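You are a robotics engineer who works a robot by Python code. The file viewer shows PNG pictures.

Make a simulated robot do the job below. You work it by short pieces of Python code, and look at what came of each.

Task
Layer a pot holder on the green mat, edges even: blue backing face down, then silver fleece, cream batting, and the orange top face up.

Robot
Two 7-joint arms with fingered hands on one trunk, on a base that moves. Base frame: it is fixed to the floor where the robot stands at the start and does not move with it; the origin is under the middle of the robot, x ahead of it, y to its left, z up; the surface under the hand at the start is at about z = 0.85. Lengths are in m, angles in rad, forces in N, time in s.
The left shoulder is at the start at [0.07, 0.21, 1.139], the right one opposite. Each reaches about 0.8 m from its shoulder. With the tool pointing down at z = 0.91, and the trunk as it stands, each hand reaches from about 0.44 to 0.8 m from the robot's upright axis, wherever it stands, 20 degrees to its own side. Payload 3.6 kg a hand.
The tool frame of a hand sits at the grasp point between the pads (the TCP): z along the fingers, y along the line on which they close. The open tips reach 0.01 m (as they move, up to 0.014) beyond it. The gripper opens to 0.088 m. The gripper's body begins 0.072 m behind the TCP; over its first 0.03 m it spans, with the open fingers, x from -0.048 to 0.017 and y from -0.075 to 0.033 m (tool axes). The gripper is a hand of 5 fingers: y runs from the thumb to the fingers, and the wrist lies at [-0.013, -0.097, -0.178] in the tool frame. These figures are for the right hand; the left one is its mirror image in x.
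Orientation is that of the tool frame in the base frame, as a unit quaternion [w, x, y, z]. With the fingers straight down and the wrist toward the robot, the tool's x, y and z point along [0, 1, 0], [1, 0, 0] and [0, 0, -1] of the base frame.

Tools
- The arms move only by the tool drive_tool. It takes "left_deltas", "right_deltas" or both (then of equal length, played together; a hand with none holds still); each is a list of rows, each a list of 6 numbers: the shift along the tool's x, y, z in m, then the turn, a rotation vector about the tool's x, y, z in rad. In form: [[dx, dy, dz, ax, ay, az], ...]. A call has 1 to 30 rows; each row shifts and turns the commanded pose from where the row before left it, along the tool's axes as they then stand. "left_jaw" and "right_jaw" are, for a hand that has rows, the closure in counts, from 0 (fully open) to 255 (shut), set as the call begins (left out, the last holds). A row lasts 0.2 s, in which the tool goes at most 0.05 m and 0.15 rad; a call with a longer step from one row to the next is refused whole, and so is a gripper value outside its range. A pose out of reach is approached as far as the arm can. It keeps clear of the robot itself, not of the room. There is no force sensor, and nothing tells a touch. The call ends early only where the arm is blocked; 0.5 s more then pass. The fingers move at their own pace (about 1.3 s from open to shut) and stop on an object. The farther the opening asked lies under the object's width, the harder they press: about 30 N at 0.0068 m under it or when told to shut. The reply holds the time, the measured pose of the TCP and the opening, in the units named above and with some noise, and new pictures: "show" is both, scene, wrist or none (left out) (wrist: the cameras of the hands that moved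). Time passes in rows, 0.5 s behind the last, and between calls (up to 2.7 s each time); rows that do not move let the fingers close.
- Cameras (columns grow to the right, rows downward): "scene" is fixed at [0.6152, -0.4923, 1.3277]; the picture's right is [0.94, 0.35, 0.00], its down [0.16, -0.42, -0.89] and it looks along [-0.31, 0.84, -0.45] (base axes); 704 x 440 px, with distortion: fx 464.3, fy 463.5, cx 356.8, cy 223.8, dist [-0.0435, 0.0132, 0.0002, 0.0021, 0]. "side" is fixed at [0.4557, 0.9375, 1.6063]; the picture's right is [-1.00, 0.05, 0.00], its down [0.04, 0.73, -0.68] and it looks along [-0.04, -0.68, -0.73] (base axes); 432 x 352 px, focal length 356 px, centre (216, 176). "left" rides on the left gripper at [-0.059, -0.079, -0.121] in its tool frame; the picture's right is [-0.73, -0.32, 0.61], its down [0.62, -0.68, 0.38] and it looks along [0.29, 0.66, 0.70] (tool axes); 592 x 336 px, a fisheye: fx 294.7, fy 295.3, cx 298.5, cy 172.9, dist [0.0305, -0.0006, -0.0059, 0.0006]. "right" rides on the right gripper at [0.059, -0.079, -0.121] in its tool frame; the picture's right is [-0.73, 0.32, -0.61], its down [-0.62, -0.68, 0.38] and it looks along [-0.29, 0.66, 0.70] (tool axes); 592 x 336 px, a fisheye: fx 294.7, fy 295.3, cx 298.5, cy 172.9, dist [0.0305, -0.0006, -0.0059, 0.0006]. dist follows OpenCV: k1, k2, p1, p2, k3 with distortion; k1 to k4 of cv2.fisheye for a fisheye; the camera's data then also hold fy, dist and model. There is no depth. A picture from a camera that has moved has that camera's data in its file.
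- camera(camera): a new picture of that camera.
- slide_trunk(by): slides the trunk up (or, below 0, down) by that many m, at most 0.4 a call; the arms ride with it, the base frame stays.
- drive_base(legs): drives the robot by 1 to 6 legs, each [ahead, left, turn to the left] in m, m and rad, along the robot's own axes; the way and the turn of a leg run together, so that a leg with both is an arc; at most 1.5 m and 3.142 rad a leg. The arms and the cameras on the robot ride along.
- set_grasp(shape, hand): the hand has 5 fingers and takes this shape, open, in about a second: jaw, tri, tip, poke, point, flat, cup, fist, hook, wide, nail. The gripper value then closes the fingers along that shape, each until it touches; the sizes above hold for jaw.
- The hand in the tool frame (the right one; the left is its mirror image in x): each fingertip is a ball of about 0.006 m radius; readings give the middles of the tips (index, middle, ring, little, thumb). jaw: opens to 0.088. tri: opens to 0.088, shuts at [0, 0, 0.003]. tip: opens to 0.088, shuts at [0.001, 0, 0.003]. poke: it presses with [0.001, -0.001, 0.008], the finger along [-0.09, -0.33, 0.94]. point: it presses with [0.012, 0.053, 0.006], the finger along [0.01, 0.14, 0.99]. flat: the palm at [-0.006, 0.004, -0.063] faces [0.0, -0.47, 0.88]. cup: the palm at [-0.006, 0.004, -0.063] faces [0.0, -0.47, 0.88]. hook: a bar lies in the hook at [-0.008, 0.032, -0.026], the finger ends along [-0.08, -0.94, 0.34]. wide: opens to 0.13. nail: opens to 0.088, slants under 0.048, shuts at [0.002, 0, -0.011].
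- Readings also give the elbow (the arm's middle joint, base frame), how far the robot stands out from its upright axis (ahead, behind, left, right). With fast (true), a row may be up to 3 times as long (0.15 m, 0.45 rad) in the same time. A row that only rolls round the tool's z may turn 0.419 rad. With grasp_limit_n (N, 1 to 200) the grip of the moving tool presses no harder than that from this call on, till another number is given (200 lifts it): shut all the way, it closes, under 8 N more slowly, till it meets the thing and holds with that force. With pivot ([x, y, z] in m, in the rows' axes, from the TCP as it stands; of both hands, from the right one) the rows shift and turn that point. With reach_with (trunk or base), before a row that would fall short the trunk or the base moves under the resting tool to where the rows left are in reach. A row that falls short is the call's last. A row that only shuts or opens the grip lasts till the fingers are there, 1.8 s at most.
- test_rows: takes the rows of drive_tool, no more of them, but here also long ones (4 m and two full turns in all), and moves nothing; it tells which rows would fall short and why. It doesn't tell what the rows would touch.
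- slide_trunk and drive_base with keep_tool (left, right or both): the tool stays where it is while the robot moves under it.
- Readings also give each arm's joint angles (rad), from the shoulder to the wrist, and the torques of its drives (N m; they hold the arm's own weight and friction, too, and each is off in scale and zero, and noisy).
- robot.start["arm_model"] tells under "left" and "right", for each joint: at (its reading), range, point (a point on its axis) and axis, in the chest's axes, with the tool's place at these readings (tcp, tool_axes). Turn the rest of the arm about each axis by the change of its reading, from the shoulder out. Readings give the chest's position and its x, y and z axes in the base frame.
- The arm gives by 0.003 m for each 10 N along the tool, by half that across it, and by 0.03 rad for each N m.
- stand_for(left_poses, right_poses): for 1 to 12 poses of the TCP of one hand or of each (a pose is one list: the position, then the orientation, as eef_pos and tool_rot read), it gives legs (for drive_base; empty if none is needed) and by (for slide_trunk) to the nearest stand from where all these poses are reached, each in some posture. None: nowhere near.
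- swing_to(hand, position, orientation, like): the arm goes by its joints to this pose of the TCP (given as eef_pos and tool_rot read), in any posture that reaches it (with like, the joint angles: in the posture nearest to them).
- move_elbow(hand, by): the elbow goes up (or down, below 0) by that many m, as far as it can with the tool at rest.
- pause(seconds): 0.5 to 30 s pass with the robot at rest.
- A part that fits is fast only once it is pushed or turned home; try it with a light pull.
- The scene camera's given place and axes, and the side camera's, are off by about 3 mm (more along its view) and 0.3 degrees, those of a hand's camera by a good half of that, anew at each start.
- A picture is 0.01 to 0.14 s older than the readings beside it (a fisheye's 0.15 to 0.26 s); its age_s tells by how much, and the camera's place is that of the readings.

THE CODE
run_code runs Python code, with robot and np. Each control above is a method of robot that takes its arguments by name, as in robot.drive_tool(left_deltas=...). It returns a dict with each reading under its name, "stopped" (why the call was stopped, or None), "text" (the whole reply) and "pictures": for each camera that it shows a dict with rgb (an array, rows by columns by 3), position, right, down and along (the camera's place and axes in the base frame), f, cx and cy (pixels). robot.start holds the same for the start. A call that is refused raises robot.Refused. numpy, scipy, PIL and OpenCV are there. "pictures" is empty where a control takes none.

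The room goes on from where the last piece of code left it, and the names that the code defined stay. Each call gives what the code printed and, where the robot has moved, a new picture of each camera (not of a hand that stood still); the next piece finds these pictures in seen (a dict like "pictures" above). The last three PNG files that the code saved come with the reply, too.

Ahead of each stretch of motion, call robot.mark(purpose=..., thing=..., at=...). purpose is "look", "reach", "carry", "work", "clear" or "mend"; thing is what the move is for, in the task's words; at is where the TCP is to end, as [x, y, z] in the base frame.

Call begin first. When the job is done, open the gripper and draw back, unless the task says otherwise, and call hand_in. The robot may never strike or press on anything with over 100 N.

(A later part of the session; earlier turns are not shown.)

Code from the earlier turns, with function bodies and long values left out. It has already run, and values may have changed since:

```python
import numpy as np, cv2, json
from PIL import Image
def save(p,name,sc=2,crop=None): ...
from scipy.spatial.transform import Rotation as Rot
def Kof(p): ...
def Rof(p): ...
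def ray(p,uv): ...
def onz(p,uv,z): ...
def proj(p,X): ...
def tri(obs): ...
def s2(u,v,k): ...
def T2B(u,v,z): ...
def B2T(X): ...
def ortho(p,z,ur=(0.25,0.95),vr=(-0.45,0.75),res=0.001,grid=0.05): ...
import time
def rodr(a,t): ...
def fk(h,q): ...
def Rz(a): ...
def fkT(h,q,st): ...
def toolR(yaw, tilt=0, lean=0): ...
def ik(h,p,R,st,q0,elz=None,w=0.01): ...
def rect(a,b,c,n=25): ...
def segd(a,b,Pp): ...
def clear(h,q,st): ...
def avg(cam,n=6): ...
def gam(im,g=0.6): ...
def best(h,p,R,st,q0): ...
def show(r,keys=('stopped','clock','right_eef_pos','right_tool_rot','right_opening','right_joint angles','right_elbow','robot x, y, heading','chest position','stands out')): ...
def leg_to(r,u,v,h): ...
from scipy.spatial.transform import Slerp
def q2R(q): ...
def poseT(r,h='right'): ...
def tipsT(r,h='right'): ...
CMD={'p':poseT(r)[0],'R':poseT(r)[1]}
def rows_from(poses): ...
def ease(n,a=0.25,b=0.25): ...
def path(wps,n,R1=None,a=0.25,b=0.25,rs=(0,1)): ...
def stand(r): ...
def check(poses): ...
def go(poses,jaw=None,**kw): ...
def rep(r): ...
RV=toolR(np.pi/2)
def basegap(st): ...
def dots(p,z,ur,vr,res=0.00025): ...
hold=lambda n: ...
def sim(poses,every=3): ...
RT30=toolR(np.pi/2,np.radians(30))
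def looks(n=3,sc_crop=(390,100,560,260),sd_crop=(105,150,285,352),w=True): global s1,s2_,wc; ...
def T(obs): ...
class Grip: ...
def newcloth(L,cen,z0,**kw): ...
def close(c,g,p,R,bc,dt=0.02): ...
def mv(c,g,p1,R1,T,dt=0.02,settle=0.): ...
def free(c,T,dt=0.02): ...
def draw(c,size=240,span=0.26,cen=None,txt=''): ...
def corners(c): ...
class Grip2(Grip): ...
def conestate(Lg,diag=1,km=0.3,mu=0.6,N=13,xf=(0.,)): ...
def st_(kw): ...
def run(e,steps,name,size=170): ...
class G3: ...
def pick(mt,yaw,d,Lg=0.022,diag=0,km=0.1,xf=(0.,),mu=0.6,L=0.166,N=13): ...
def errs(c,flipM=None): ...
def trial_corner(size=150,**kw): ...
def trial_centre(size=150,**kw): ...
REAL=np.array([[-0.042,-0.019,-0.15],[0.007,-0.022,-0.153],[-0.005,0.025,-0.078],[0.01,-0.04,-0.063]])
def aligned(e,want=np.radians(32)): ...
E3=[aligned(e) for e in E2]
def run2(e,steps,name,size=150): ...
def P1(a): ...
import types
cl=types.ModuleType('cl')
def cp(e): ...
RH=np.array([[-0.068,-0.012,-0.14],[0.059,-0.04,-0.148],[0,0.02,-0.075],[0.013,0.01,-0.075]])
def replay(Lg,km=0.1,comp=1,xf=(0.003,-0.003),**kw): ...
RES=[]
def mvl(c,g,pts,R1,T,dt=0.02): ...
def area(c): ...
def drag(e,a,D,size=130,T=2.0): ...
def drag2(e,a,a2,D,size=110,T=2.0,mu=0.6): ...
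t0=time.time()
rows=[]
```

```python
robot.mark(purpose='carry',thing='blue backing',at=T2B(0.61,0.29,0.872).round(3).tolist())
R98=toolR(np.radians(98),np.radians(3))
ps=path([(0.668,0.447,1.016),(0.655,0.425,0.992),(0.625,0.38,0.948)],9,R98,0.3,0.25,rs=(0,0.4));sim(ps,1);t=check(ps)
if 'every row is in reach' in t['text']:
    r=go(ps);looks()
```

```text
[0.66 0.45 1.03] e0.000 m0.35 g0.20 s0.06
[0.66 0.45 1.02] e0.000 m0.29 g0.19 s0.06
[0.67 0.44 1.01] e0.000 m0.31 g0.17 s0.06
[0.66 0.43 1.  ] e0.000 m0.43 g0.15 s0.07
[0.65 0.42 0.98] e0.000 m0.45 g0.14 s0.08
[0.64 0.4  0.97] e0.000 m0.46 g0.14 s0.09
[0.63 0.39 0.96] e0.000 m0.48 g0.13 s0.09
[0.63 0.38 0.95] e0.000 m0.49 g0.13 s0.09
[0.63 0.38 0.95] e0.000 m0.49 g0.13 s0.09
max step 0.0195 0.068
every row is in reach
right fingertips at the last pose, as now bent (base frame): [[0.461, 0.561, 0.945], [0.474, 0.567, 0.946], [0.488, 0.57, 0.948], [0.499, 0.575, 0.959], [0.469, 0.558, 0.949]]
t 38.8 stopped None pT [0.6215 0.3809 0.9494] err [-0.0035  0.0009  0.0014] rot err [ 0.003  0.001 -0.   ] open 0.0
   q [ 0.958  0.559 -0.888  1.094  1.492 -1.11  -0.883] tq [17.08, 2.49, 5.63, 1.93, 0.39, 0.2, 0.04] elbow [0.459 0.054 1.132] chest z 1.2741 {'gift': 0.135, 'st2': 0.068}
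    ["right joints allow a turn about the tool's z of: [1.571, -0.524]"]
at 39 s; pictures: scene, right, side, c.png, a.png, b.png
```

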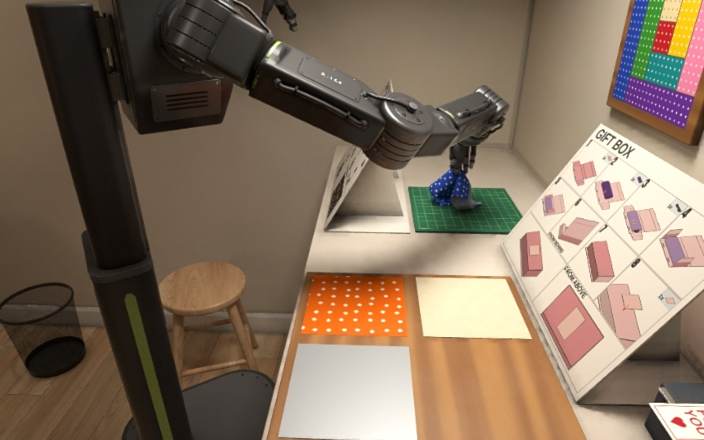

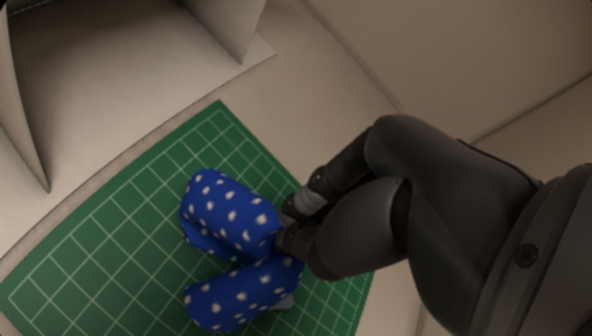

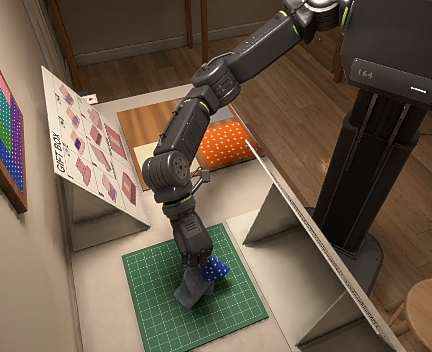

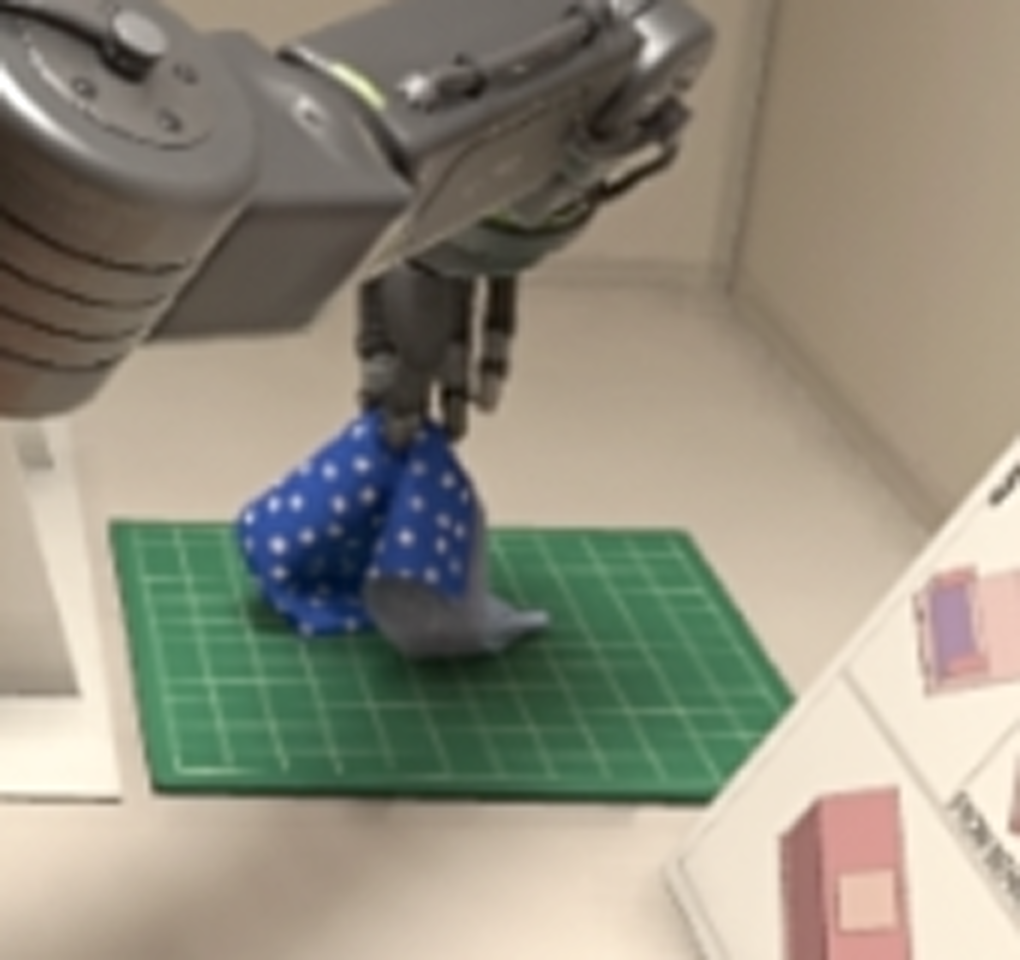

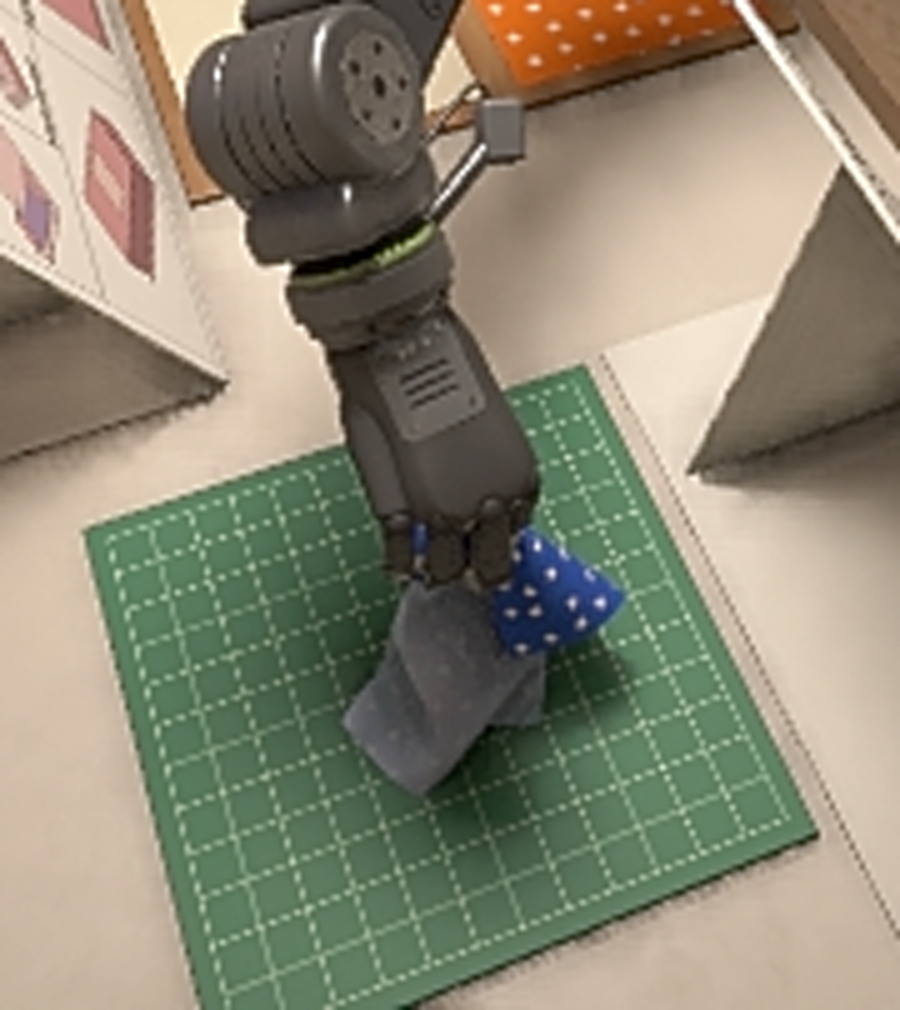

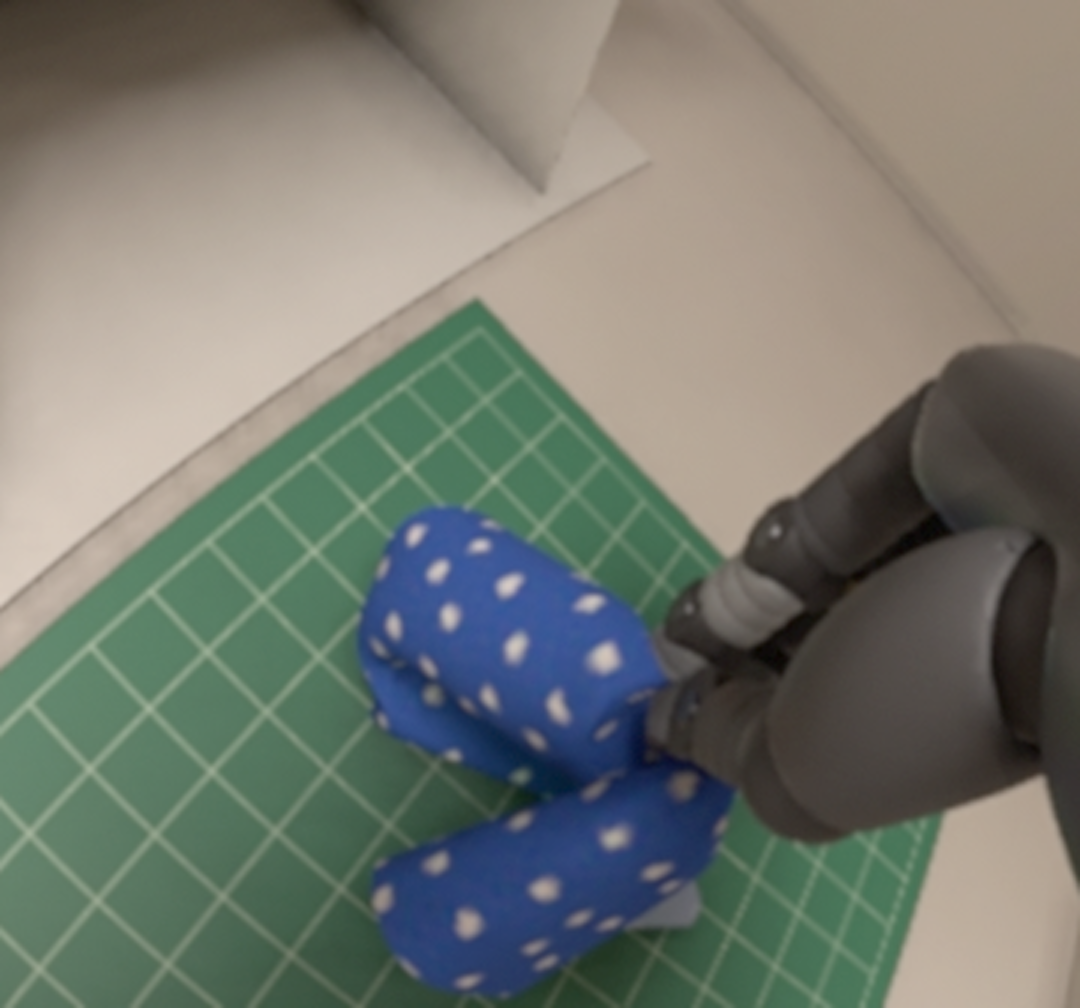

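```python
s1=avg('scene',10);s2_=avg('side',10);wc=avg('right',6)
save(gam(s1['rgb'],0.6),'c.png',14,(420,160,492,218));save(gam(s2_['rgb'],0.55),'a.png',14,(165,245,240,315));save(gam(wc['rgb'],0.55),'b.png',6,(165,155,320,336))
print(B2T(onz(s2_,[(174,294),(189,309),(213,294)],0.858)).round(3))
print(B2T(onz(s1,[(441,205.5),(481,203.5),(461,209.5),(474,208)],0.858)).round(3))
```

```text
[[0.691 0.392 0.858]
 [0.672 0.436 0.858]
 [0.612 0.424 0.858]]
[[0.598 0.382 0.858]
 [0.699 0.397 0.858]
 [0.643 0.36  0.858]
 [0.676 0.369 0.858]]
at 39 s; pictures: c.png, a.png, b.png
```

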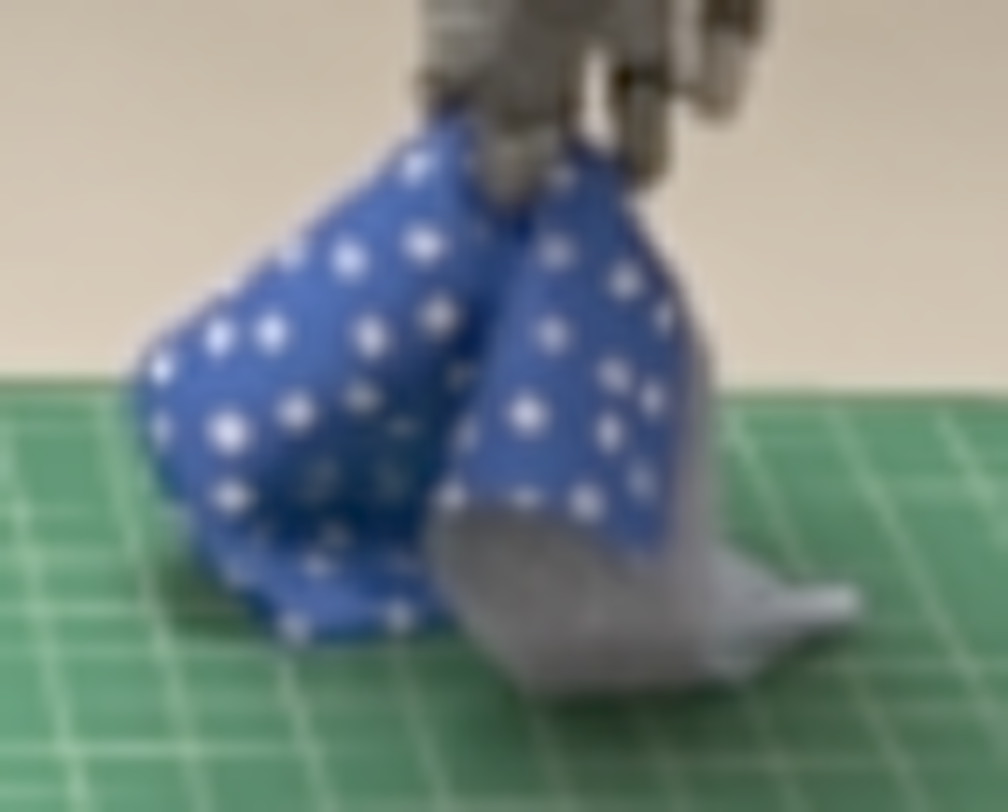

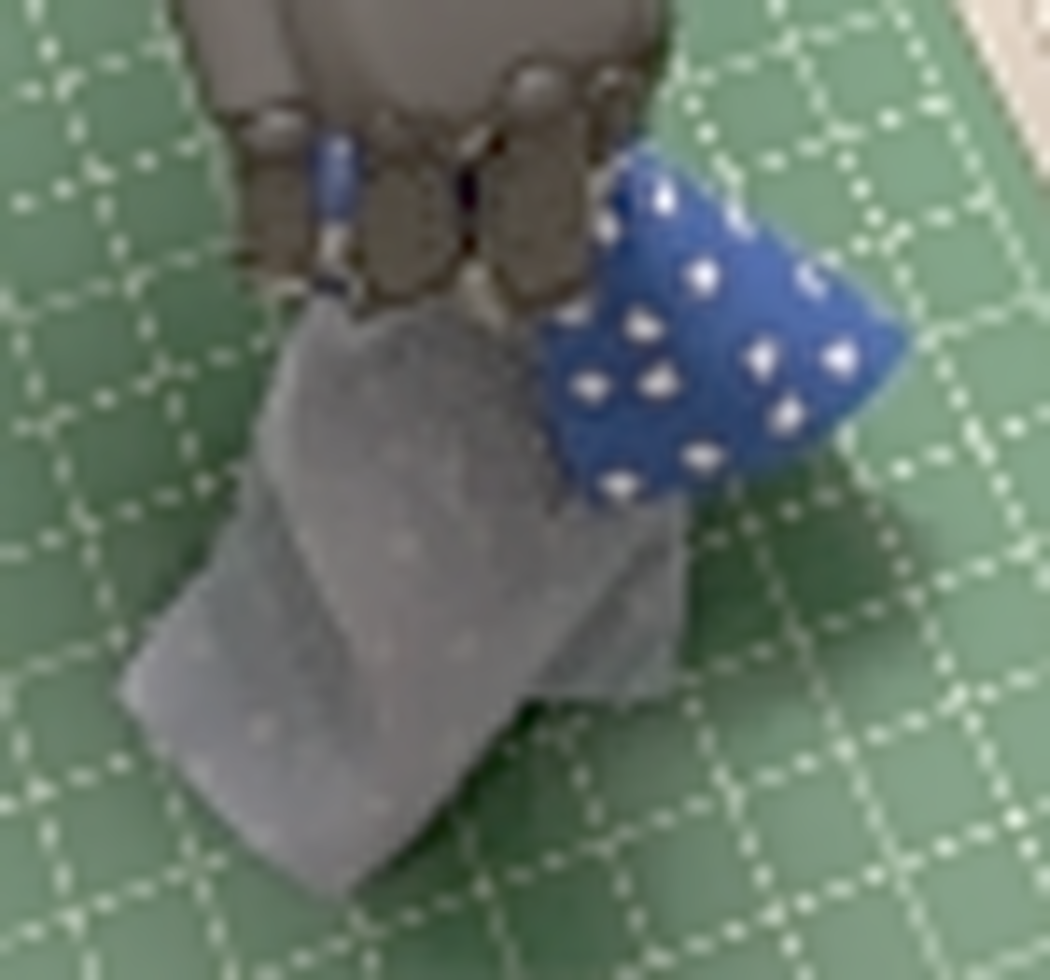

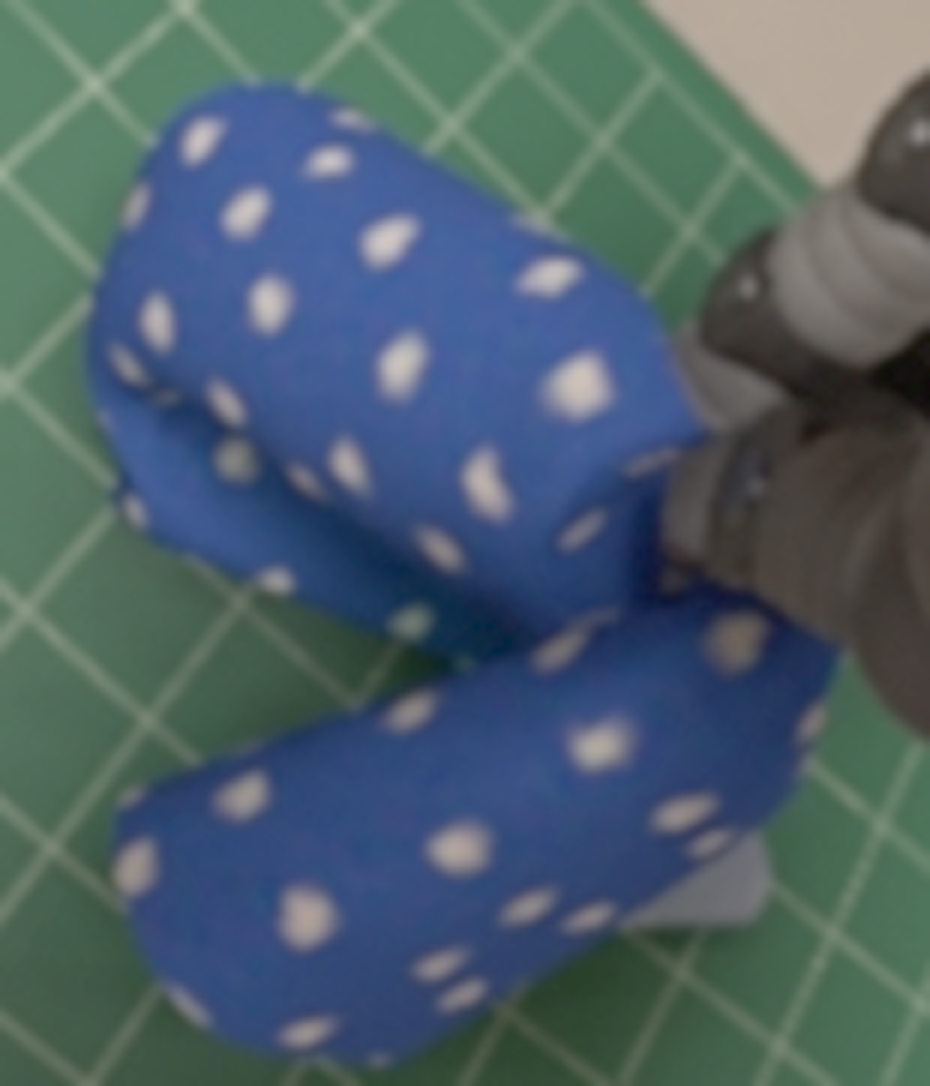

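```python
robot.mark(purpose='mend',thing='blue backing',at=T2B(0.60,0.19,0.885).round(3).tolist())
ps=path([(0.612,0.31,0.915),(0.603,0.25,0.895),(0.60,0.19,0.885)],10,RV,0.25,0.25);sim(ps,3);t=check(ps)
if 'every row is in reach' in t['text']:
    r=go(ps);looks(4,(390,150,540,280),(115,160,255,300))
```

```text
[0.62 0.34 0.93] e0.000 m0.40 g0.12 s0.09
[0.6  0.26 0.9 ] e0.000 m0.49 g0.09 s0.11
[0.6  0.2  0.89] e0.000 m0.56 g0.07 s0.15
[0.6  0.19 0.88] e0.000 m0.56 g0.07 s0.15
max step 0.0271 0.02
every row is in reach
right fingertips at the last pose, as now bent (base frame): [[0.499, 0.374, 0.882], [0.513, 0.378, 0.883], [0.527, 0.379, 0.885], [0.538, 0.384, 0.896], [0.507, 0.37, 0.886]]
t 41.3 stopped None pT [0.5964 0.1907 0.8863] err [-0.0036  0.0007  0.0013] rot err [ 0.002  0.002 -0.003] open 0.0
   q [ 0.517  1.045 -0.78   1.499  1.628 -0.897 -0.899] tq [10.48, 7.91, 6.78, 1.33, 0.36, 0.14, 0.1] elbow [ 0.41  -0.112  1.137] chest z 1.2773 {'gift': 0.073, 'st2': 0.149}
    ["right joints allow a turn about the tool's z of: [1.571, -1.396]"]
at 41 s; pictures: scene, right, side, c.png, a.png, b.png
```

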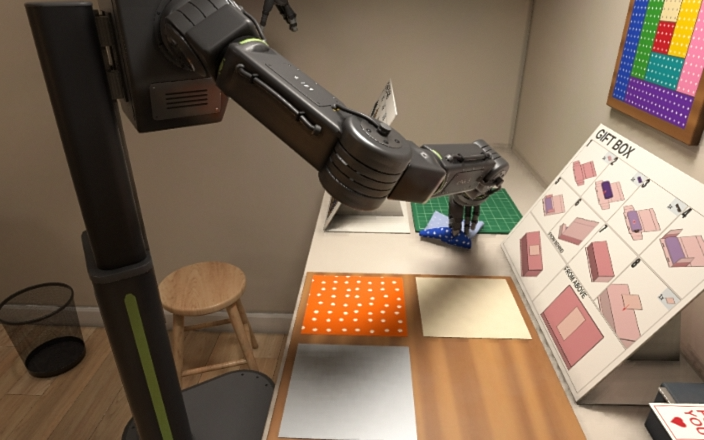

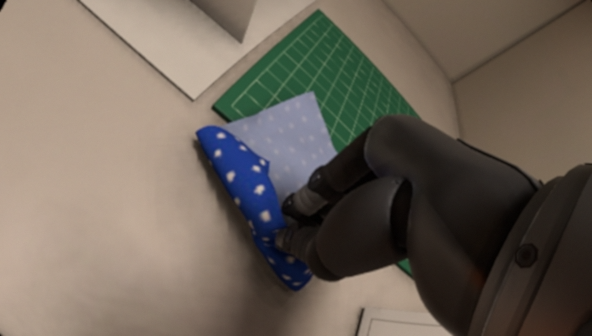

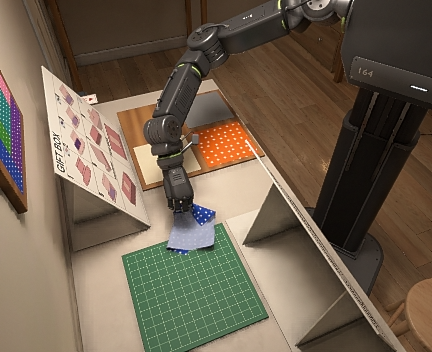

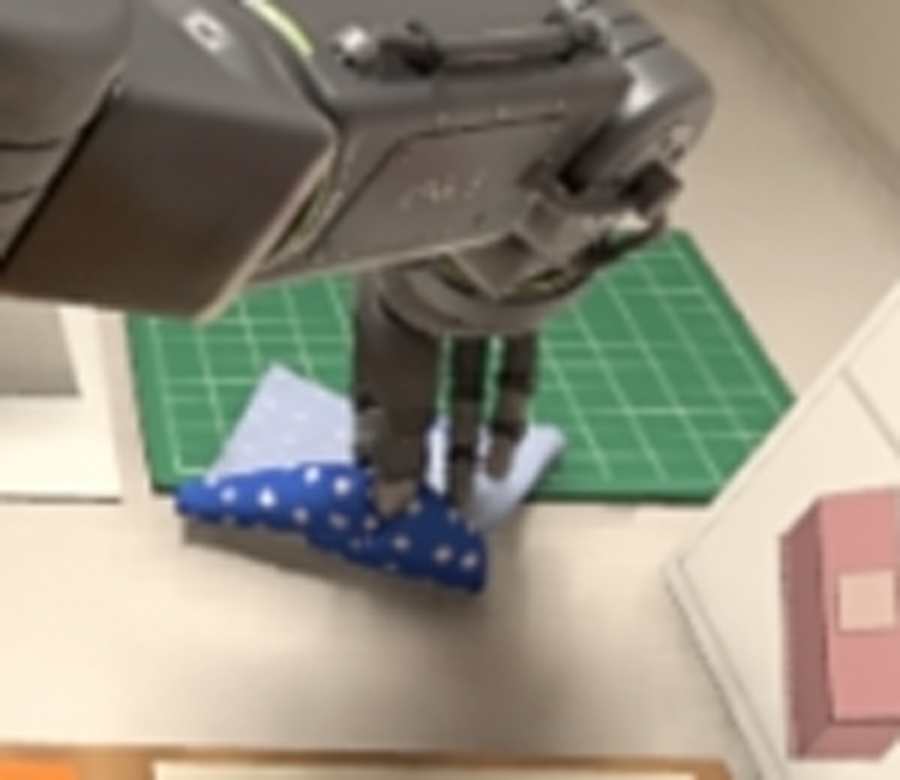

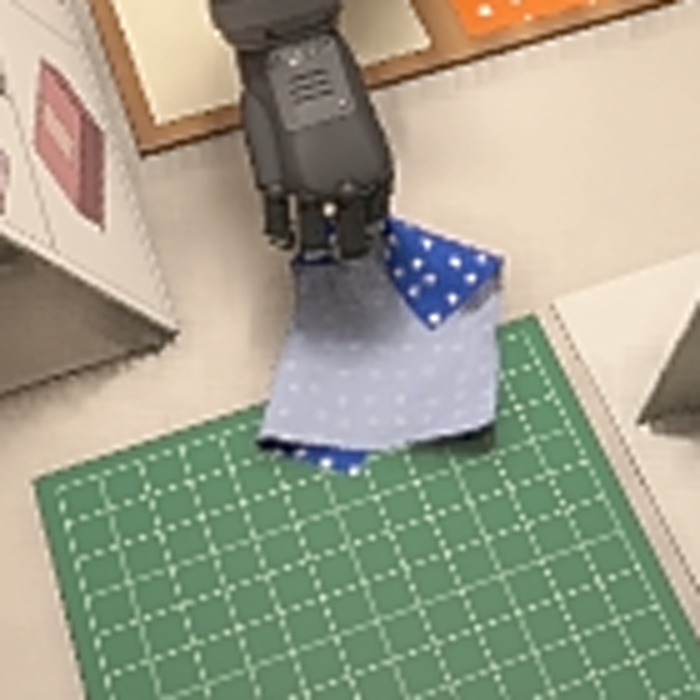

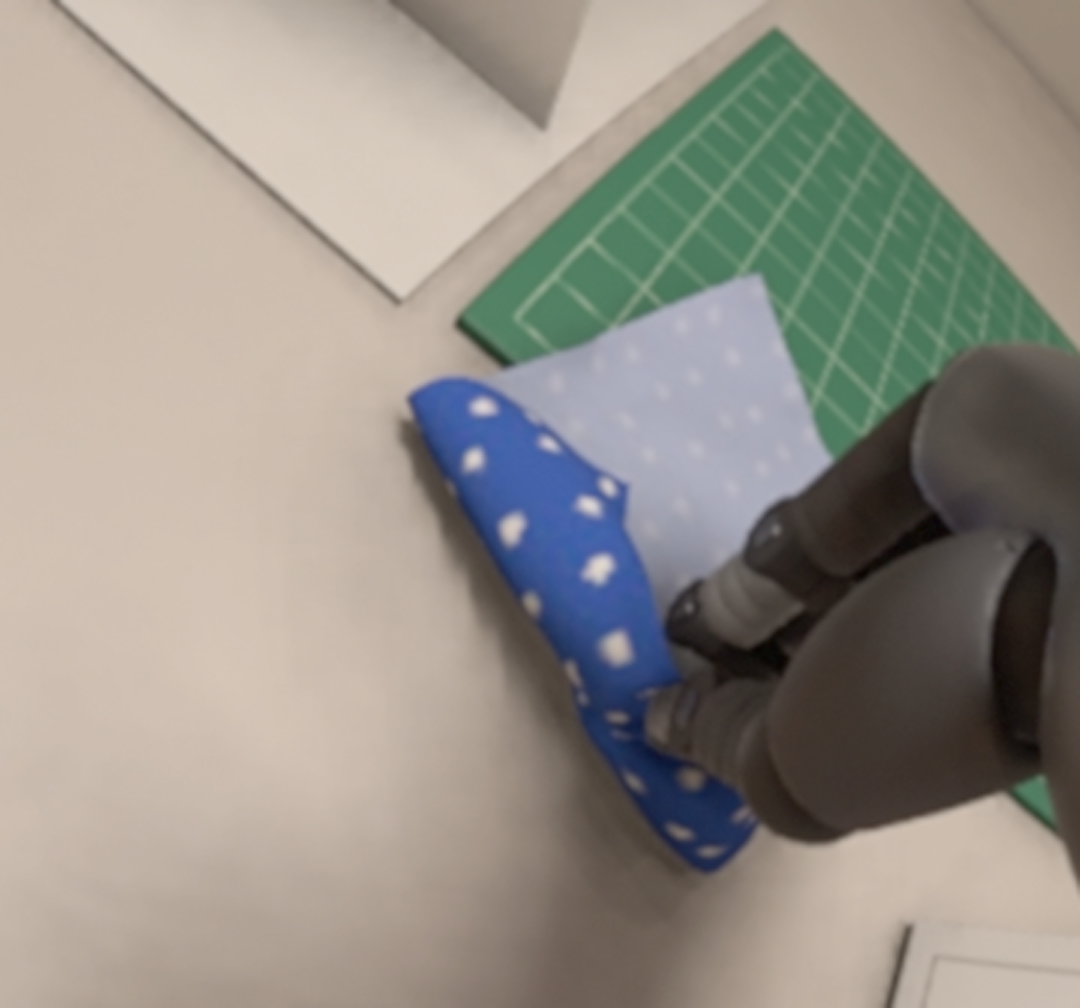

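```python
def trial_corner(size=130,lead=0.03,**kw):
    e=np.array([1,1])/2**.5;c,g=pick(np.array([-0.083,-0.083])+e*0.008,np.pi/4,0.042,**kw);ims=[];E=np.r_[e,0]
    mv(c,g,g.p0+E*0.1+[0,0,0.24],g.R,1.5,settle=1.0);ims.append(draw(c,size,txt=str(list(kw.values()))))
    tip=c.x[-1];Lh=g.p[2]-tip[2]
    d=np.r_[np.array([0.083,0.083])+e*lead-tip[:2],0];c.x+=d;g.p=g.p+d
    p2=g.p0+[0,0,0.003]-E*0.017
    mv(c,g,np.r_[g.p[:2],Lh+0.006],g.R,0.4);p1=g.p.copy()
    mvl(c,g,[p1-E*(lead+0.01)-[0,0,0.018],(p1+p2)/2-E*0.015],g.R,1.3);ims.append(draw(c,size));mvl(c,g,[p2],g.R,1.2);free(c,0.8);ims.append(draw(c,size,cen=(0,0,0)));print(kw,round(Lh,3),errs(c))
    return np.hstack([im[:2*size] for im in ims])
t0=time.time()
V_=[dict(Lg=0.018,diag=0,mu=1.0),dict(Lg=0.018,diag=1,mu=1.0),dict(Lg=0.02,diag=2,km=0.3,xf=(0.003,-0.003),mu=1.0),dict(Lg=0.016,diag=2,km=0.0,mu=1.0)]
Image.fromarray(np.vstack([np.hstack([trial_corner(**k),trial_centre(130,**k)]) for k in V_])).save('s0.png');print(time.time()-t0)
```

```text
{'Lg': 0.018, 'diag': 0, 'mu': 1.0} 0.191 ([32.0, 35.0, 37.0, 33.0], 18)
centre {'Lg': 0.018, 'diag': 0, 'mu': 1.0} ([4.0, 7.0, 2.0, 6.0], 1)
{'Lg': 0.018, 'diag': 1, 'mu': 1.0} 0.194 ([7.0, 32.0, 32.0, 32.0], 13)
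centre {'Lg': 0.018, 'diag': 1, 'mu': 1.0} ([7.0, 6.0, 8.0, 7.0], 1)
{'Lg': 0.02, 'diag': 2, 'km': 0.3, 'xf': (0.003, -0.003), 'mu': 1.0} 0.191 ([4.0, 42.0, 29.0, 33.0], 19)
centre {'Lg': 0.02, 'diag': 2, 'km': 0.3, 'xf': (0.003, -0.003), 'mu': 1.0} ([48.0, 48.0, 44.0, 63.0], 36)
{'Lg': 0.016, 'diag': 2, 'km': 0.0, 'mu': 1.0} 0.187 ([13.0, 31.0, 31.0, 31.0], 12)
centre {'Lg': 0.016, 'diag': 2, 'km': 0.0, 'mu': 1.0} ([45.0, 56.0, 56.0, 45.0], 18)
65.43074560165405
at 41 s; pictures: s0.png
```

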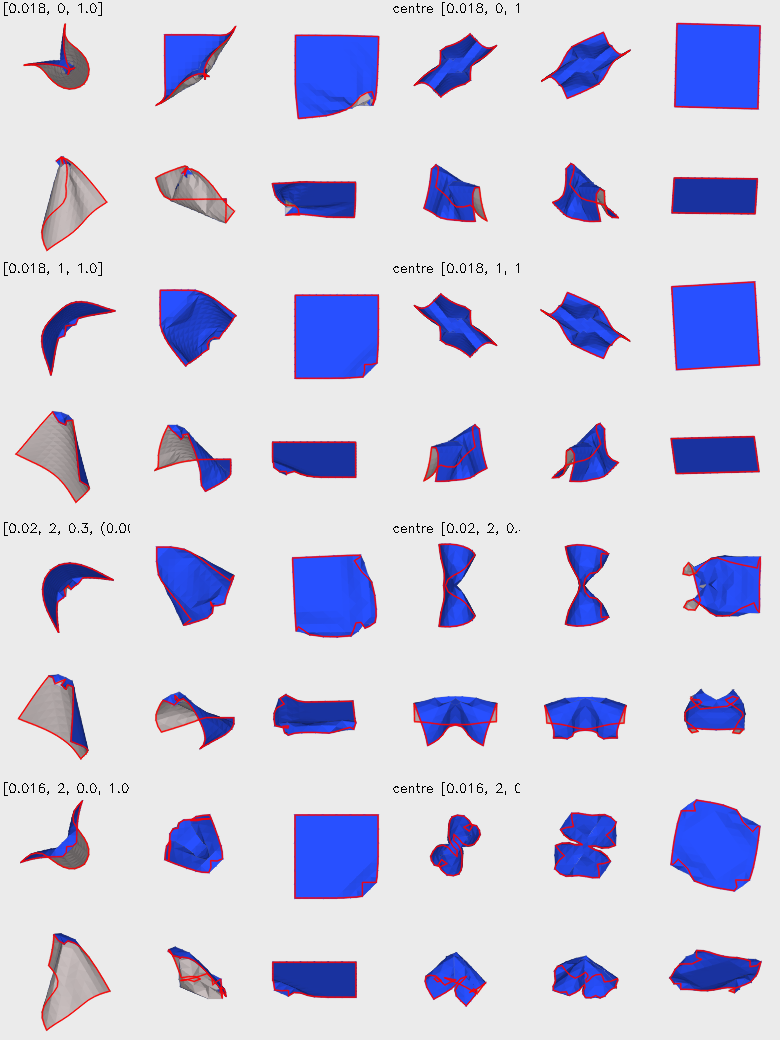

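```python
robot.mark(purpose='mend',thing='blue backing',at=T2B(0.46,0.16,0.895).round(3).tolist())
ps=path([(0.545,0.178,0.90),(0.46,0.162,0.897)],9,toolR(np.radians(55)),0.25,0.25);sim(ps,3);t=check(ps)
if 'every row is in reach' in t['text']:
    r=go(ps);looks(4,(350,160,520,290),(135,150,275,280))
```

```text
[0.56 0.18 0.9 ] e0.000 m0.67 g0.10 s0.12
[0.5  0.17 0.9 ] e0.000 m0.43 g0.16 s0.09
[0.46 0.16 0.9 ] e0.000 m0.27 g0.20 s0.08
max step 0.0215 0.09
every row is in reach
right fingertips at the last pose, as now bent (base frame): [[0.378, 0.305, 0.893], [0.391, 0.301, 0.894], [0.403, 0.293, 0.896], [0.415, 0.291, 0.907], [0.382, 0.297, 0.896]]
t 43.7 stopped None pT [0.4589 0.1621 0.8977] err [-0.0011  0.0001  0.0007] rot err [-0.    -0.002 -0.002] open 0.0
   q [-0.024  1.347 -0.67   2.269  0.433 -0.71   0.815] tq [5.57, 7.93, 4.91, 1.58, -0.12, 0.23, 0.08] elbow [ 0.366 -0.191  1.189] chest z 1.2772 {'gift': 0.206, 'st2': 0.082}
    ["right joints allow a turn about the tool's z of: [0.698, -0.349]"]
at 44 s; pictures: scene, right, side, c.png, a.png, b.png
```

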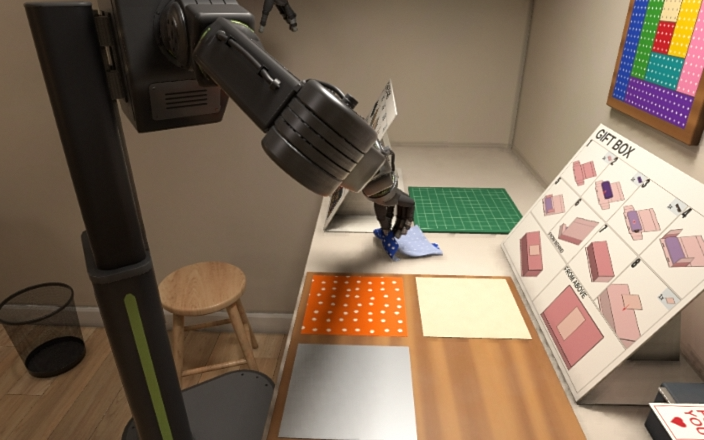

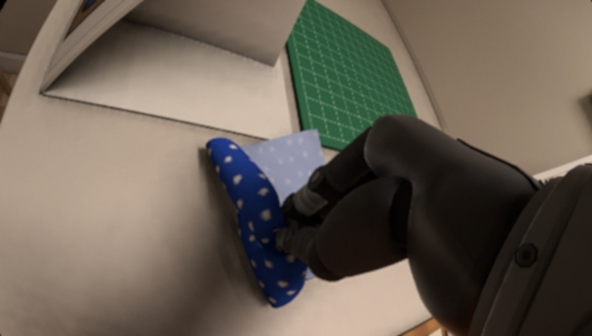

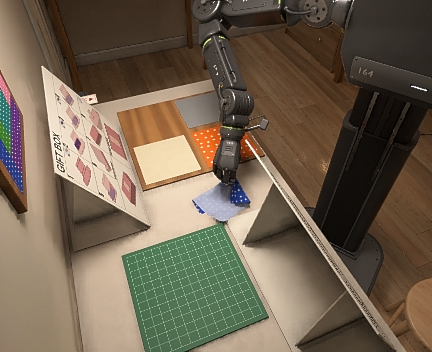

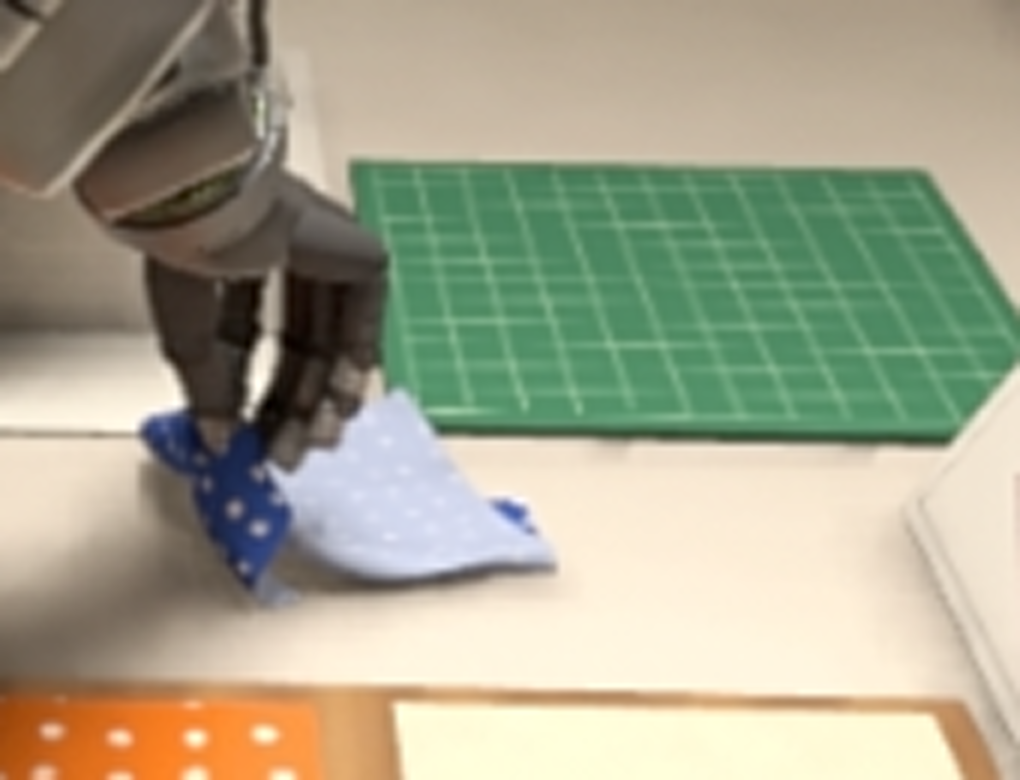

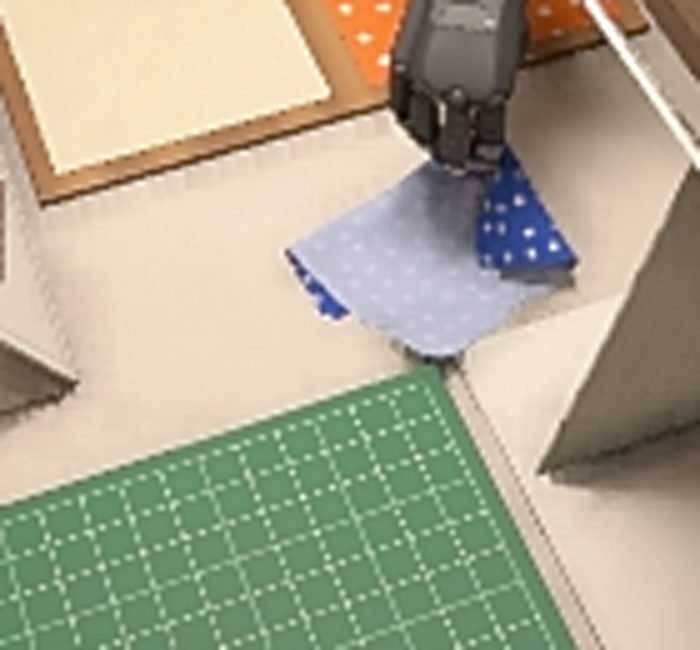

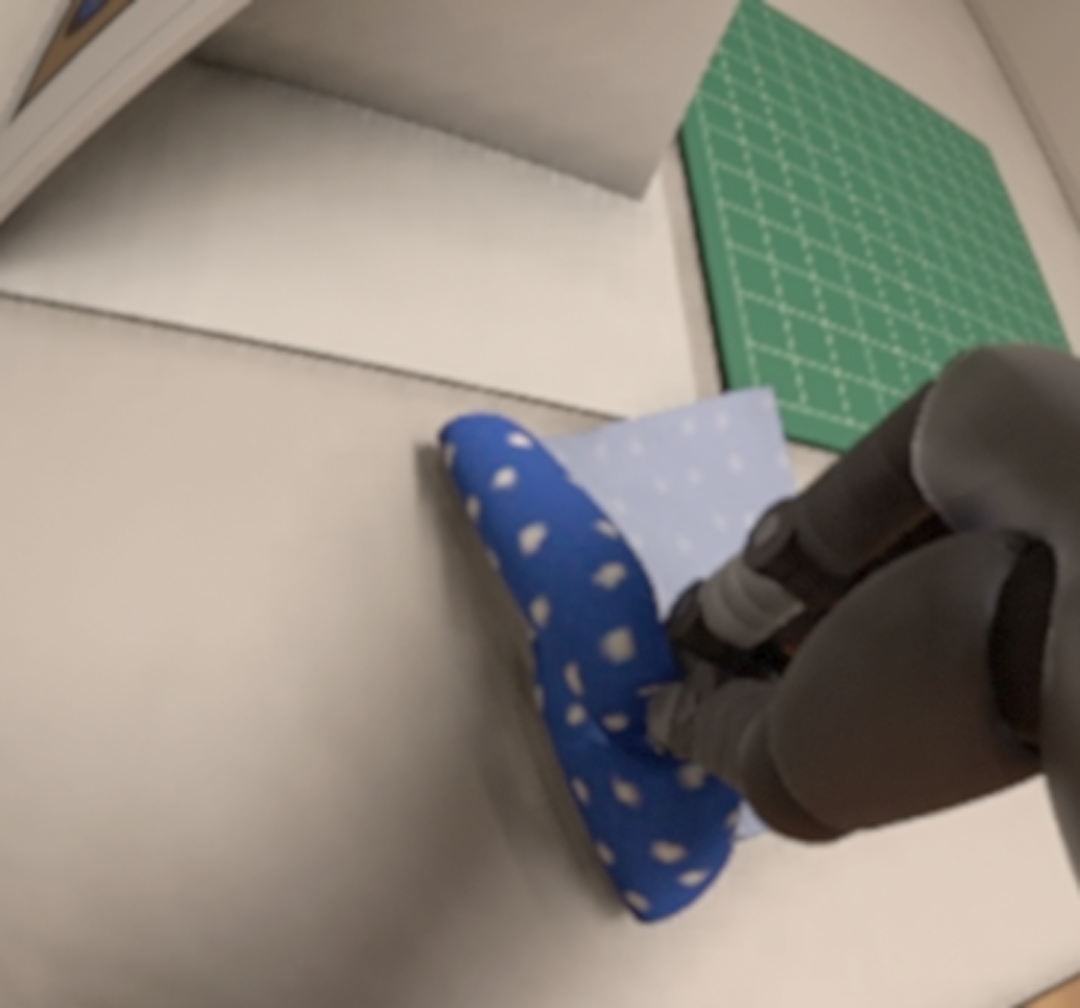

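```python
R55=CMD['R'].copy()
robot.mark(purpose='mend',thing='blue backing',at=T2B(0.445,0.175,0.868).round(3).tolist())
r=go(path([(0.445,0.175,0.868)],4,R55,0.3,0.3))
ps=hold(2)+path([(0.44,0.168,0.90),(0.44,0.16,0.95)],6,R55,0.3,0.3)
r=go(ps,jaw=160);looks(4,(330,170,500,300),(150,150,290,280))
```

```text
t 44.9 stopped None pT [0.4424 0.1743 0.8682] err [-0.0026 -0.0007  0.0002] rot err [ 0.002 -0.    -0.002] open 0.0
   q [-0.042  1.223 -0.705  2.231  0.335 -0.752  0.801] tq [4.75, 7.21, 4.42, 1.95, -0.26, 0.17, 0.1] elbow [ 0.354 -0.182  1.154] chest z 1.2772 {'gift': 0.216, 'st2': 0.069}
    ["right joints allow a turn about the tool's z of: [0.698, -4.363]"]
t 47.7 stopped None pT [0.4367 0.1608 0.9506] err [-0.0033  0.0008  0.0006] rot err [ 0.002 -0.002 -0.002] open 0.0346
   q [-0.047  1.504 -0.595  2.457  0.466 -0.771  0.942] tq [5.77, 8.58, 4.98, 1.63, -0.16, 0.23, 0.09] elbow [ 0.376 -0.197  1.238] chest z 1.2772 {'gift': 0.246, 'st2': 0.07}
    ["right joints allow a turn about the tool's z of: [0.175, -0.349]"]
at 48 s; pictures: scene, right, side, c.png, a.png, b.png
```

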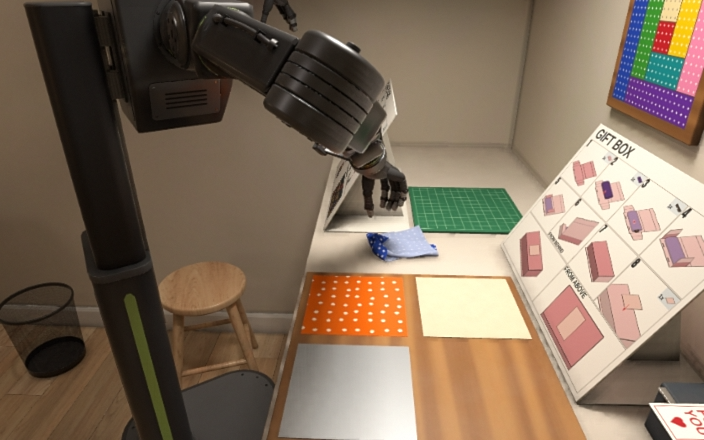

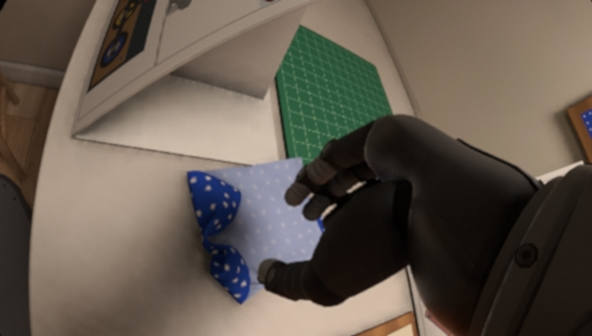

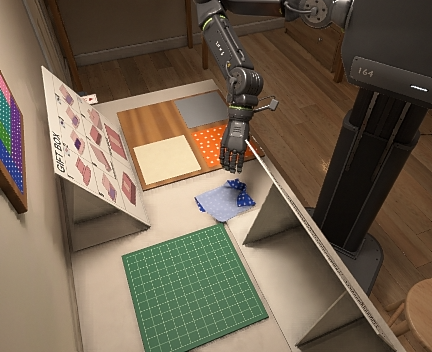

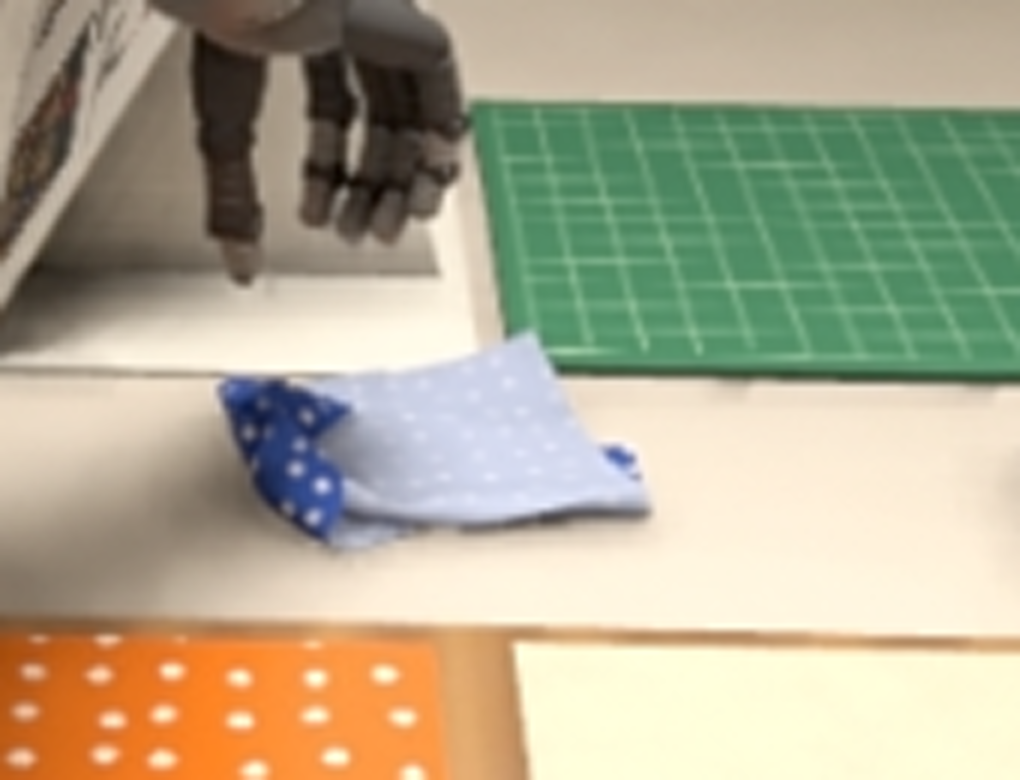

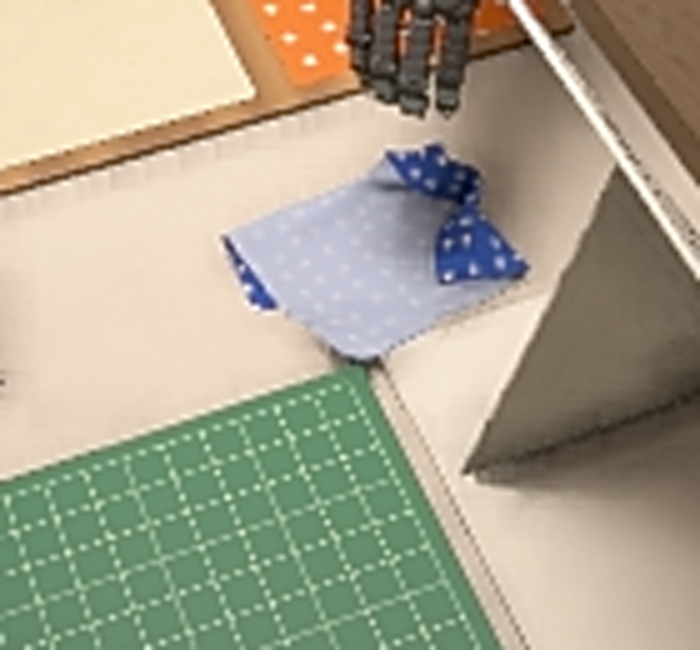

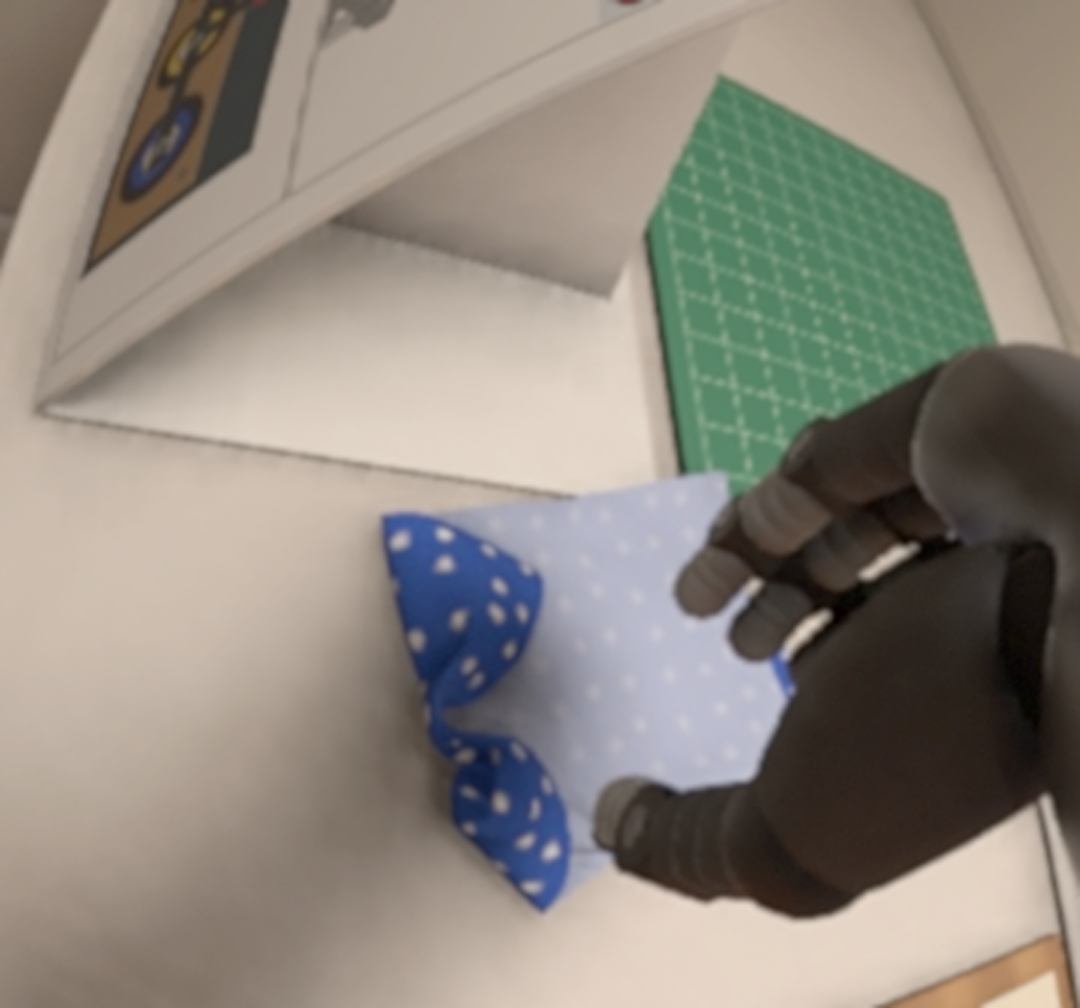

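```python
s1=avg('scene',10);s2_=avg('side',10);wc=avg('right',8)
save(gam(s1['rgb'],0.7),'c.png',13,(360,215,445,270));save(gam(s2_['rgb'],0.7),'a.png',14,(188,172,262,230));save(gam(wc['rgb'],0.6),'b.png',7,(175,145,335,315))
```

```text
at 48 s; pictures: c.png, a.png, b.png
```

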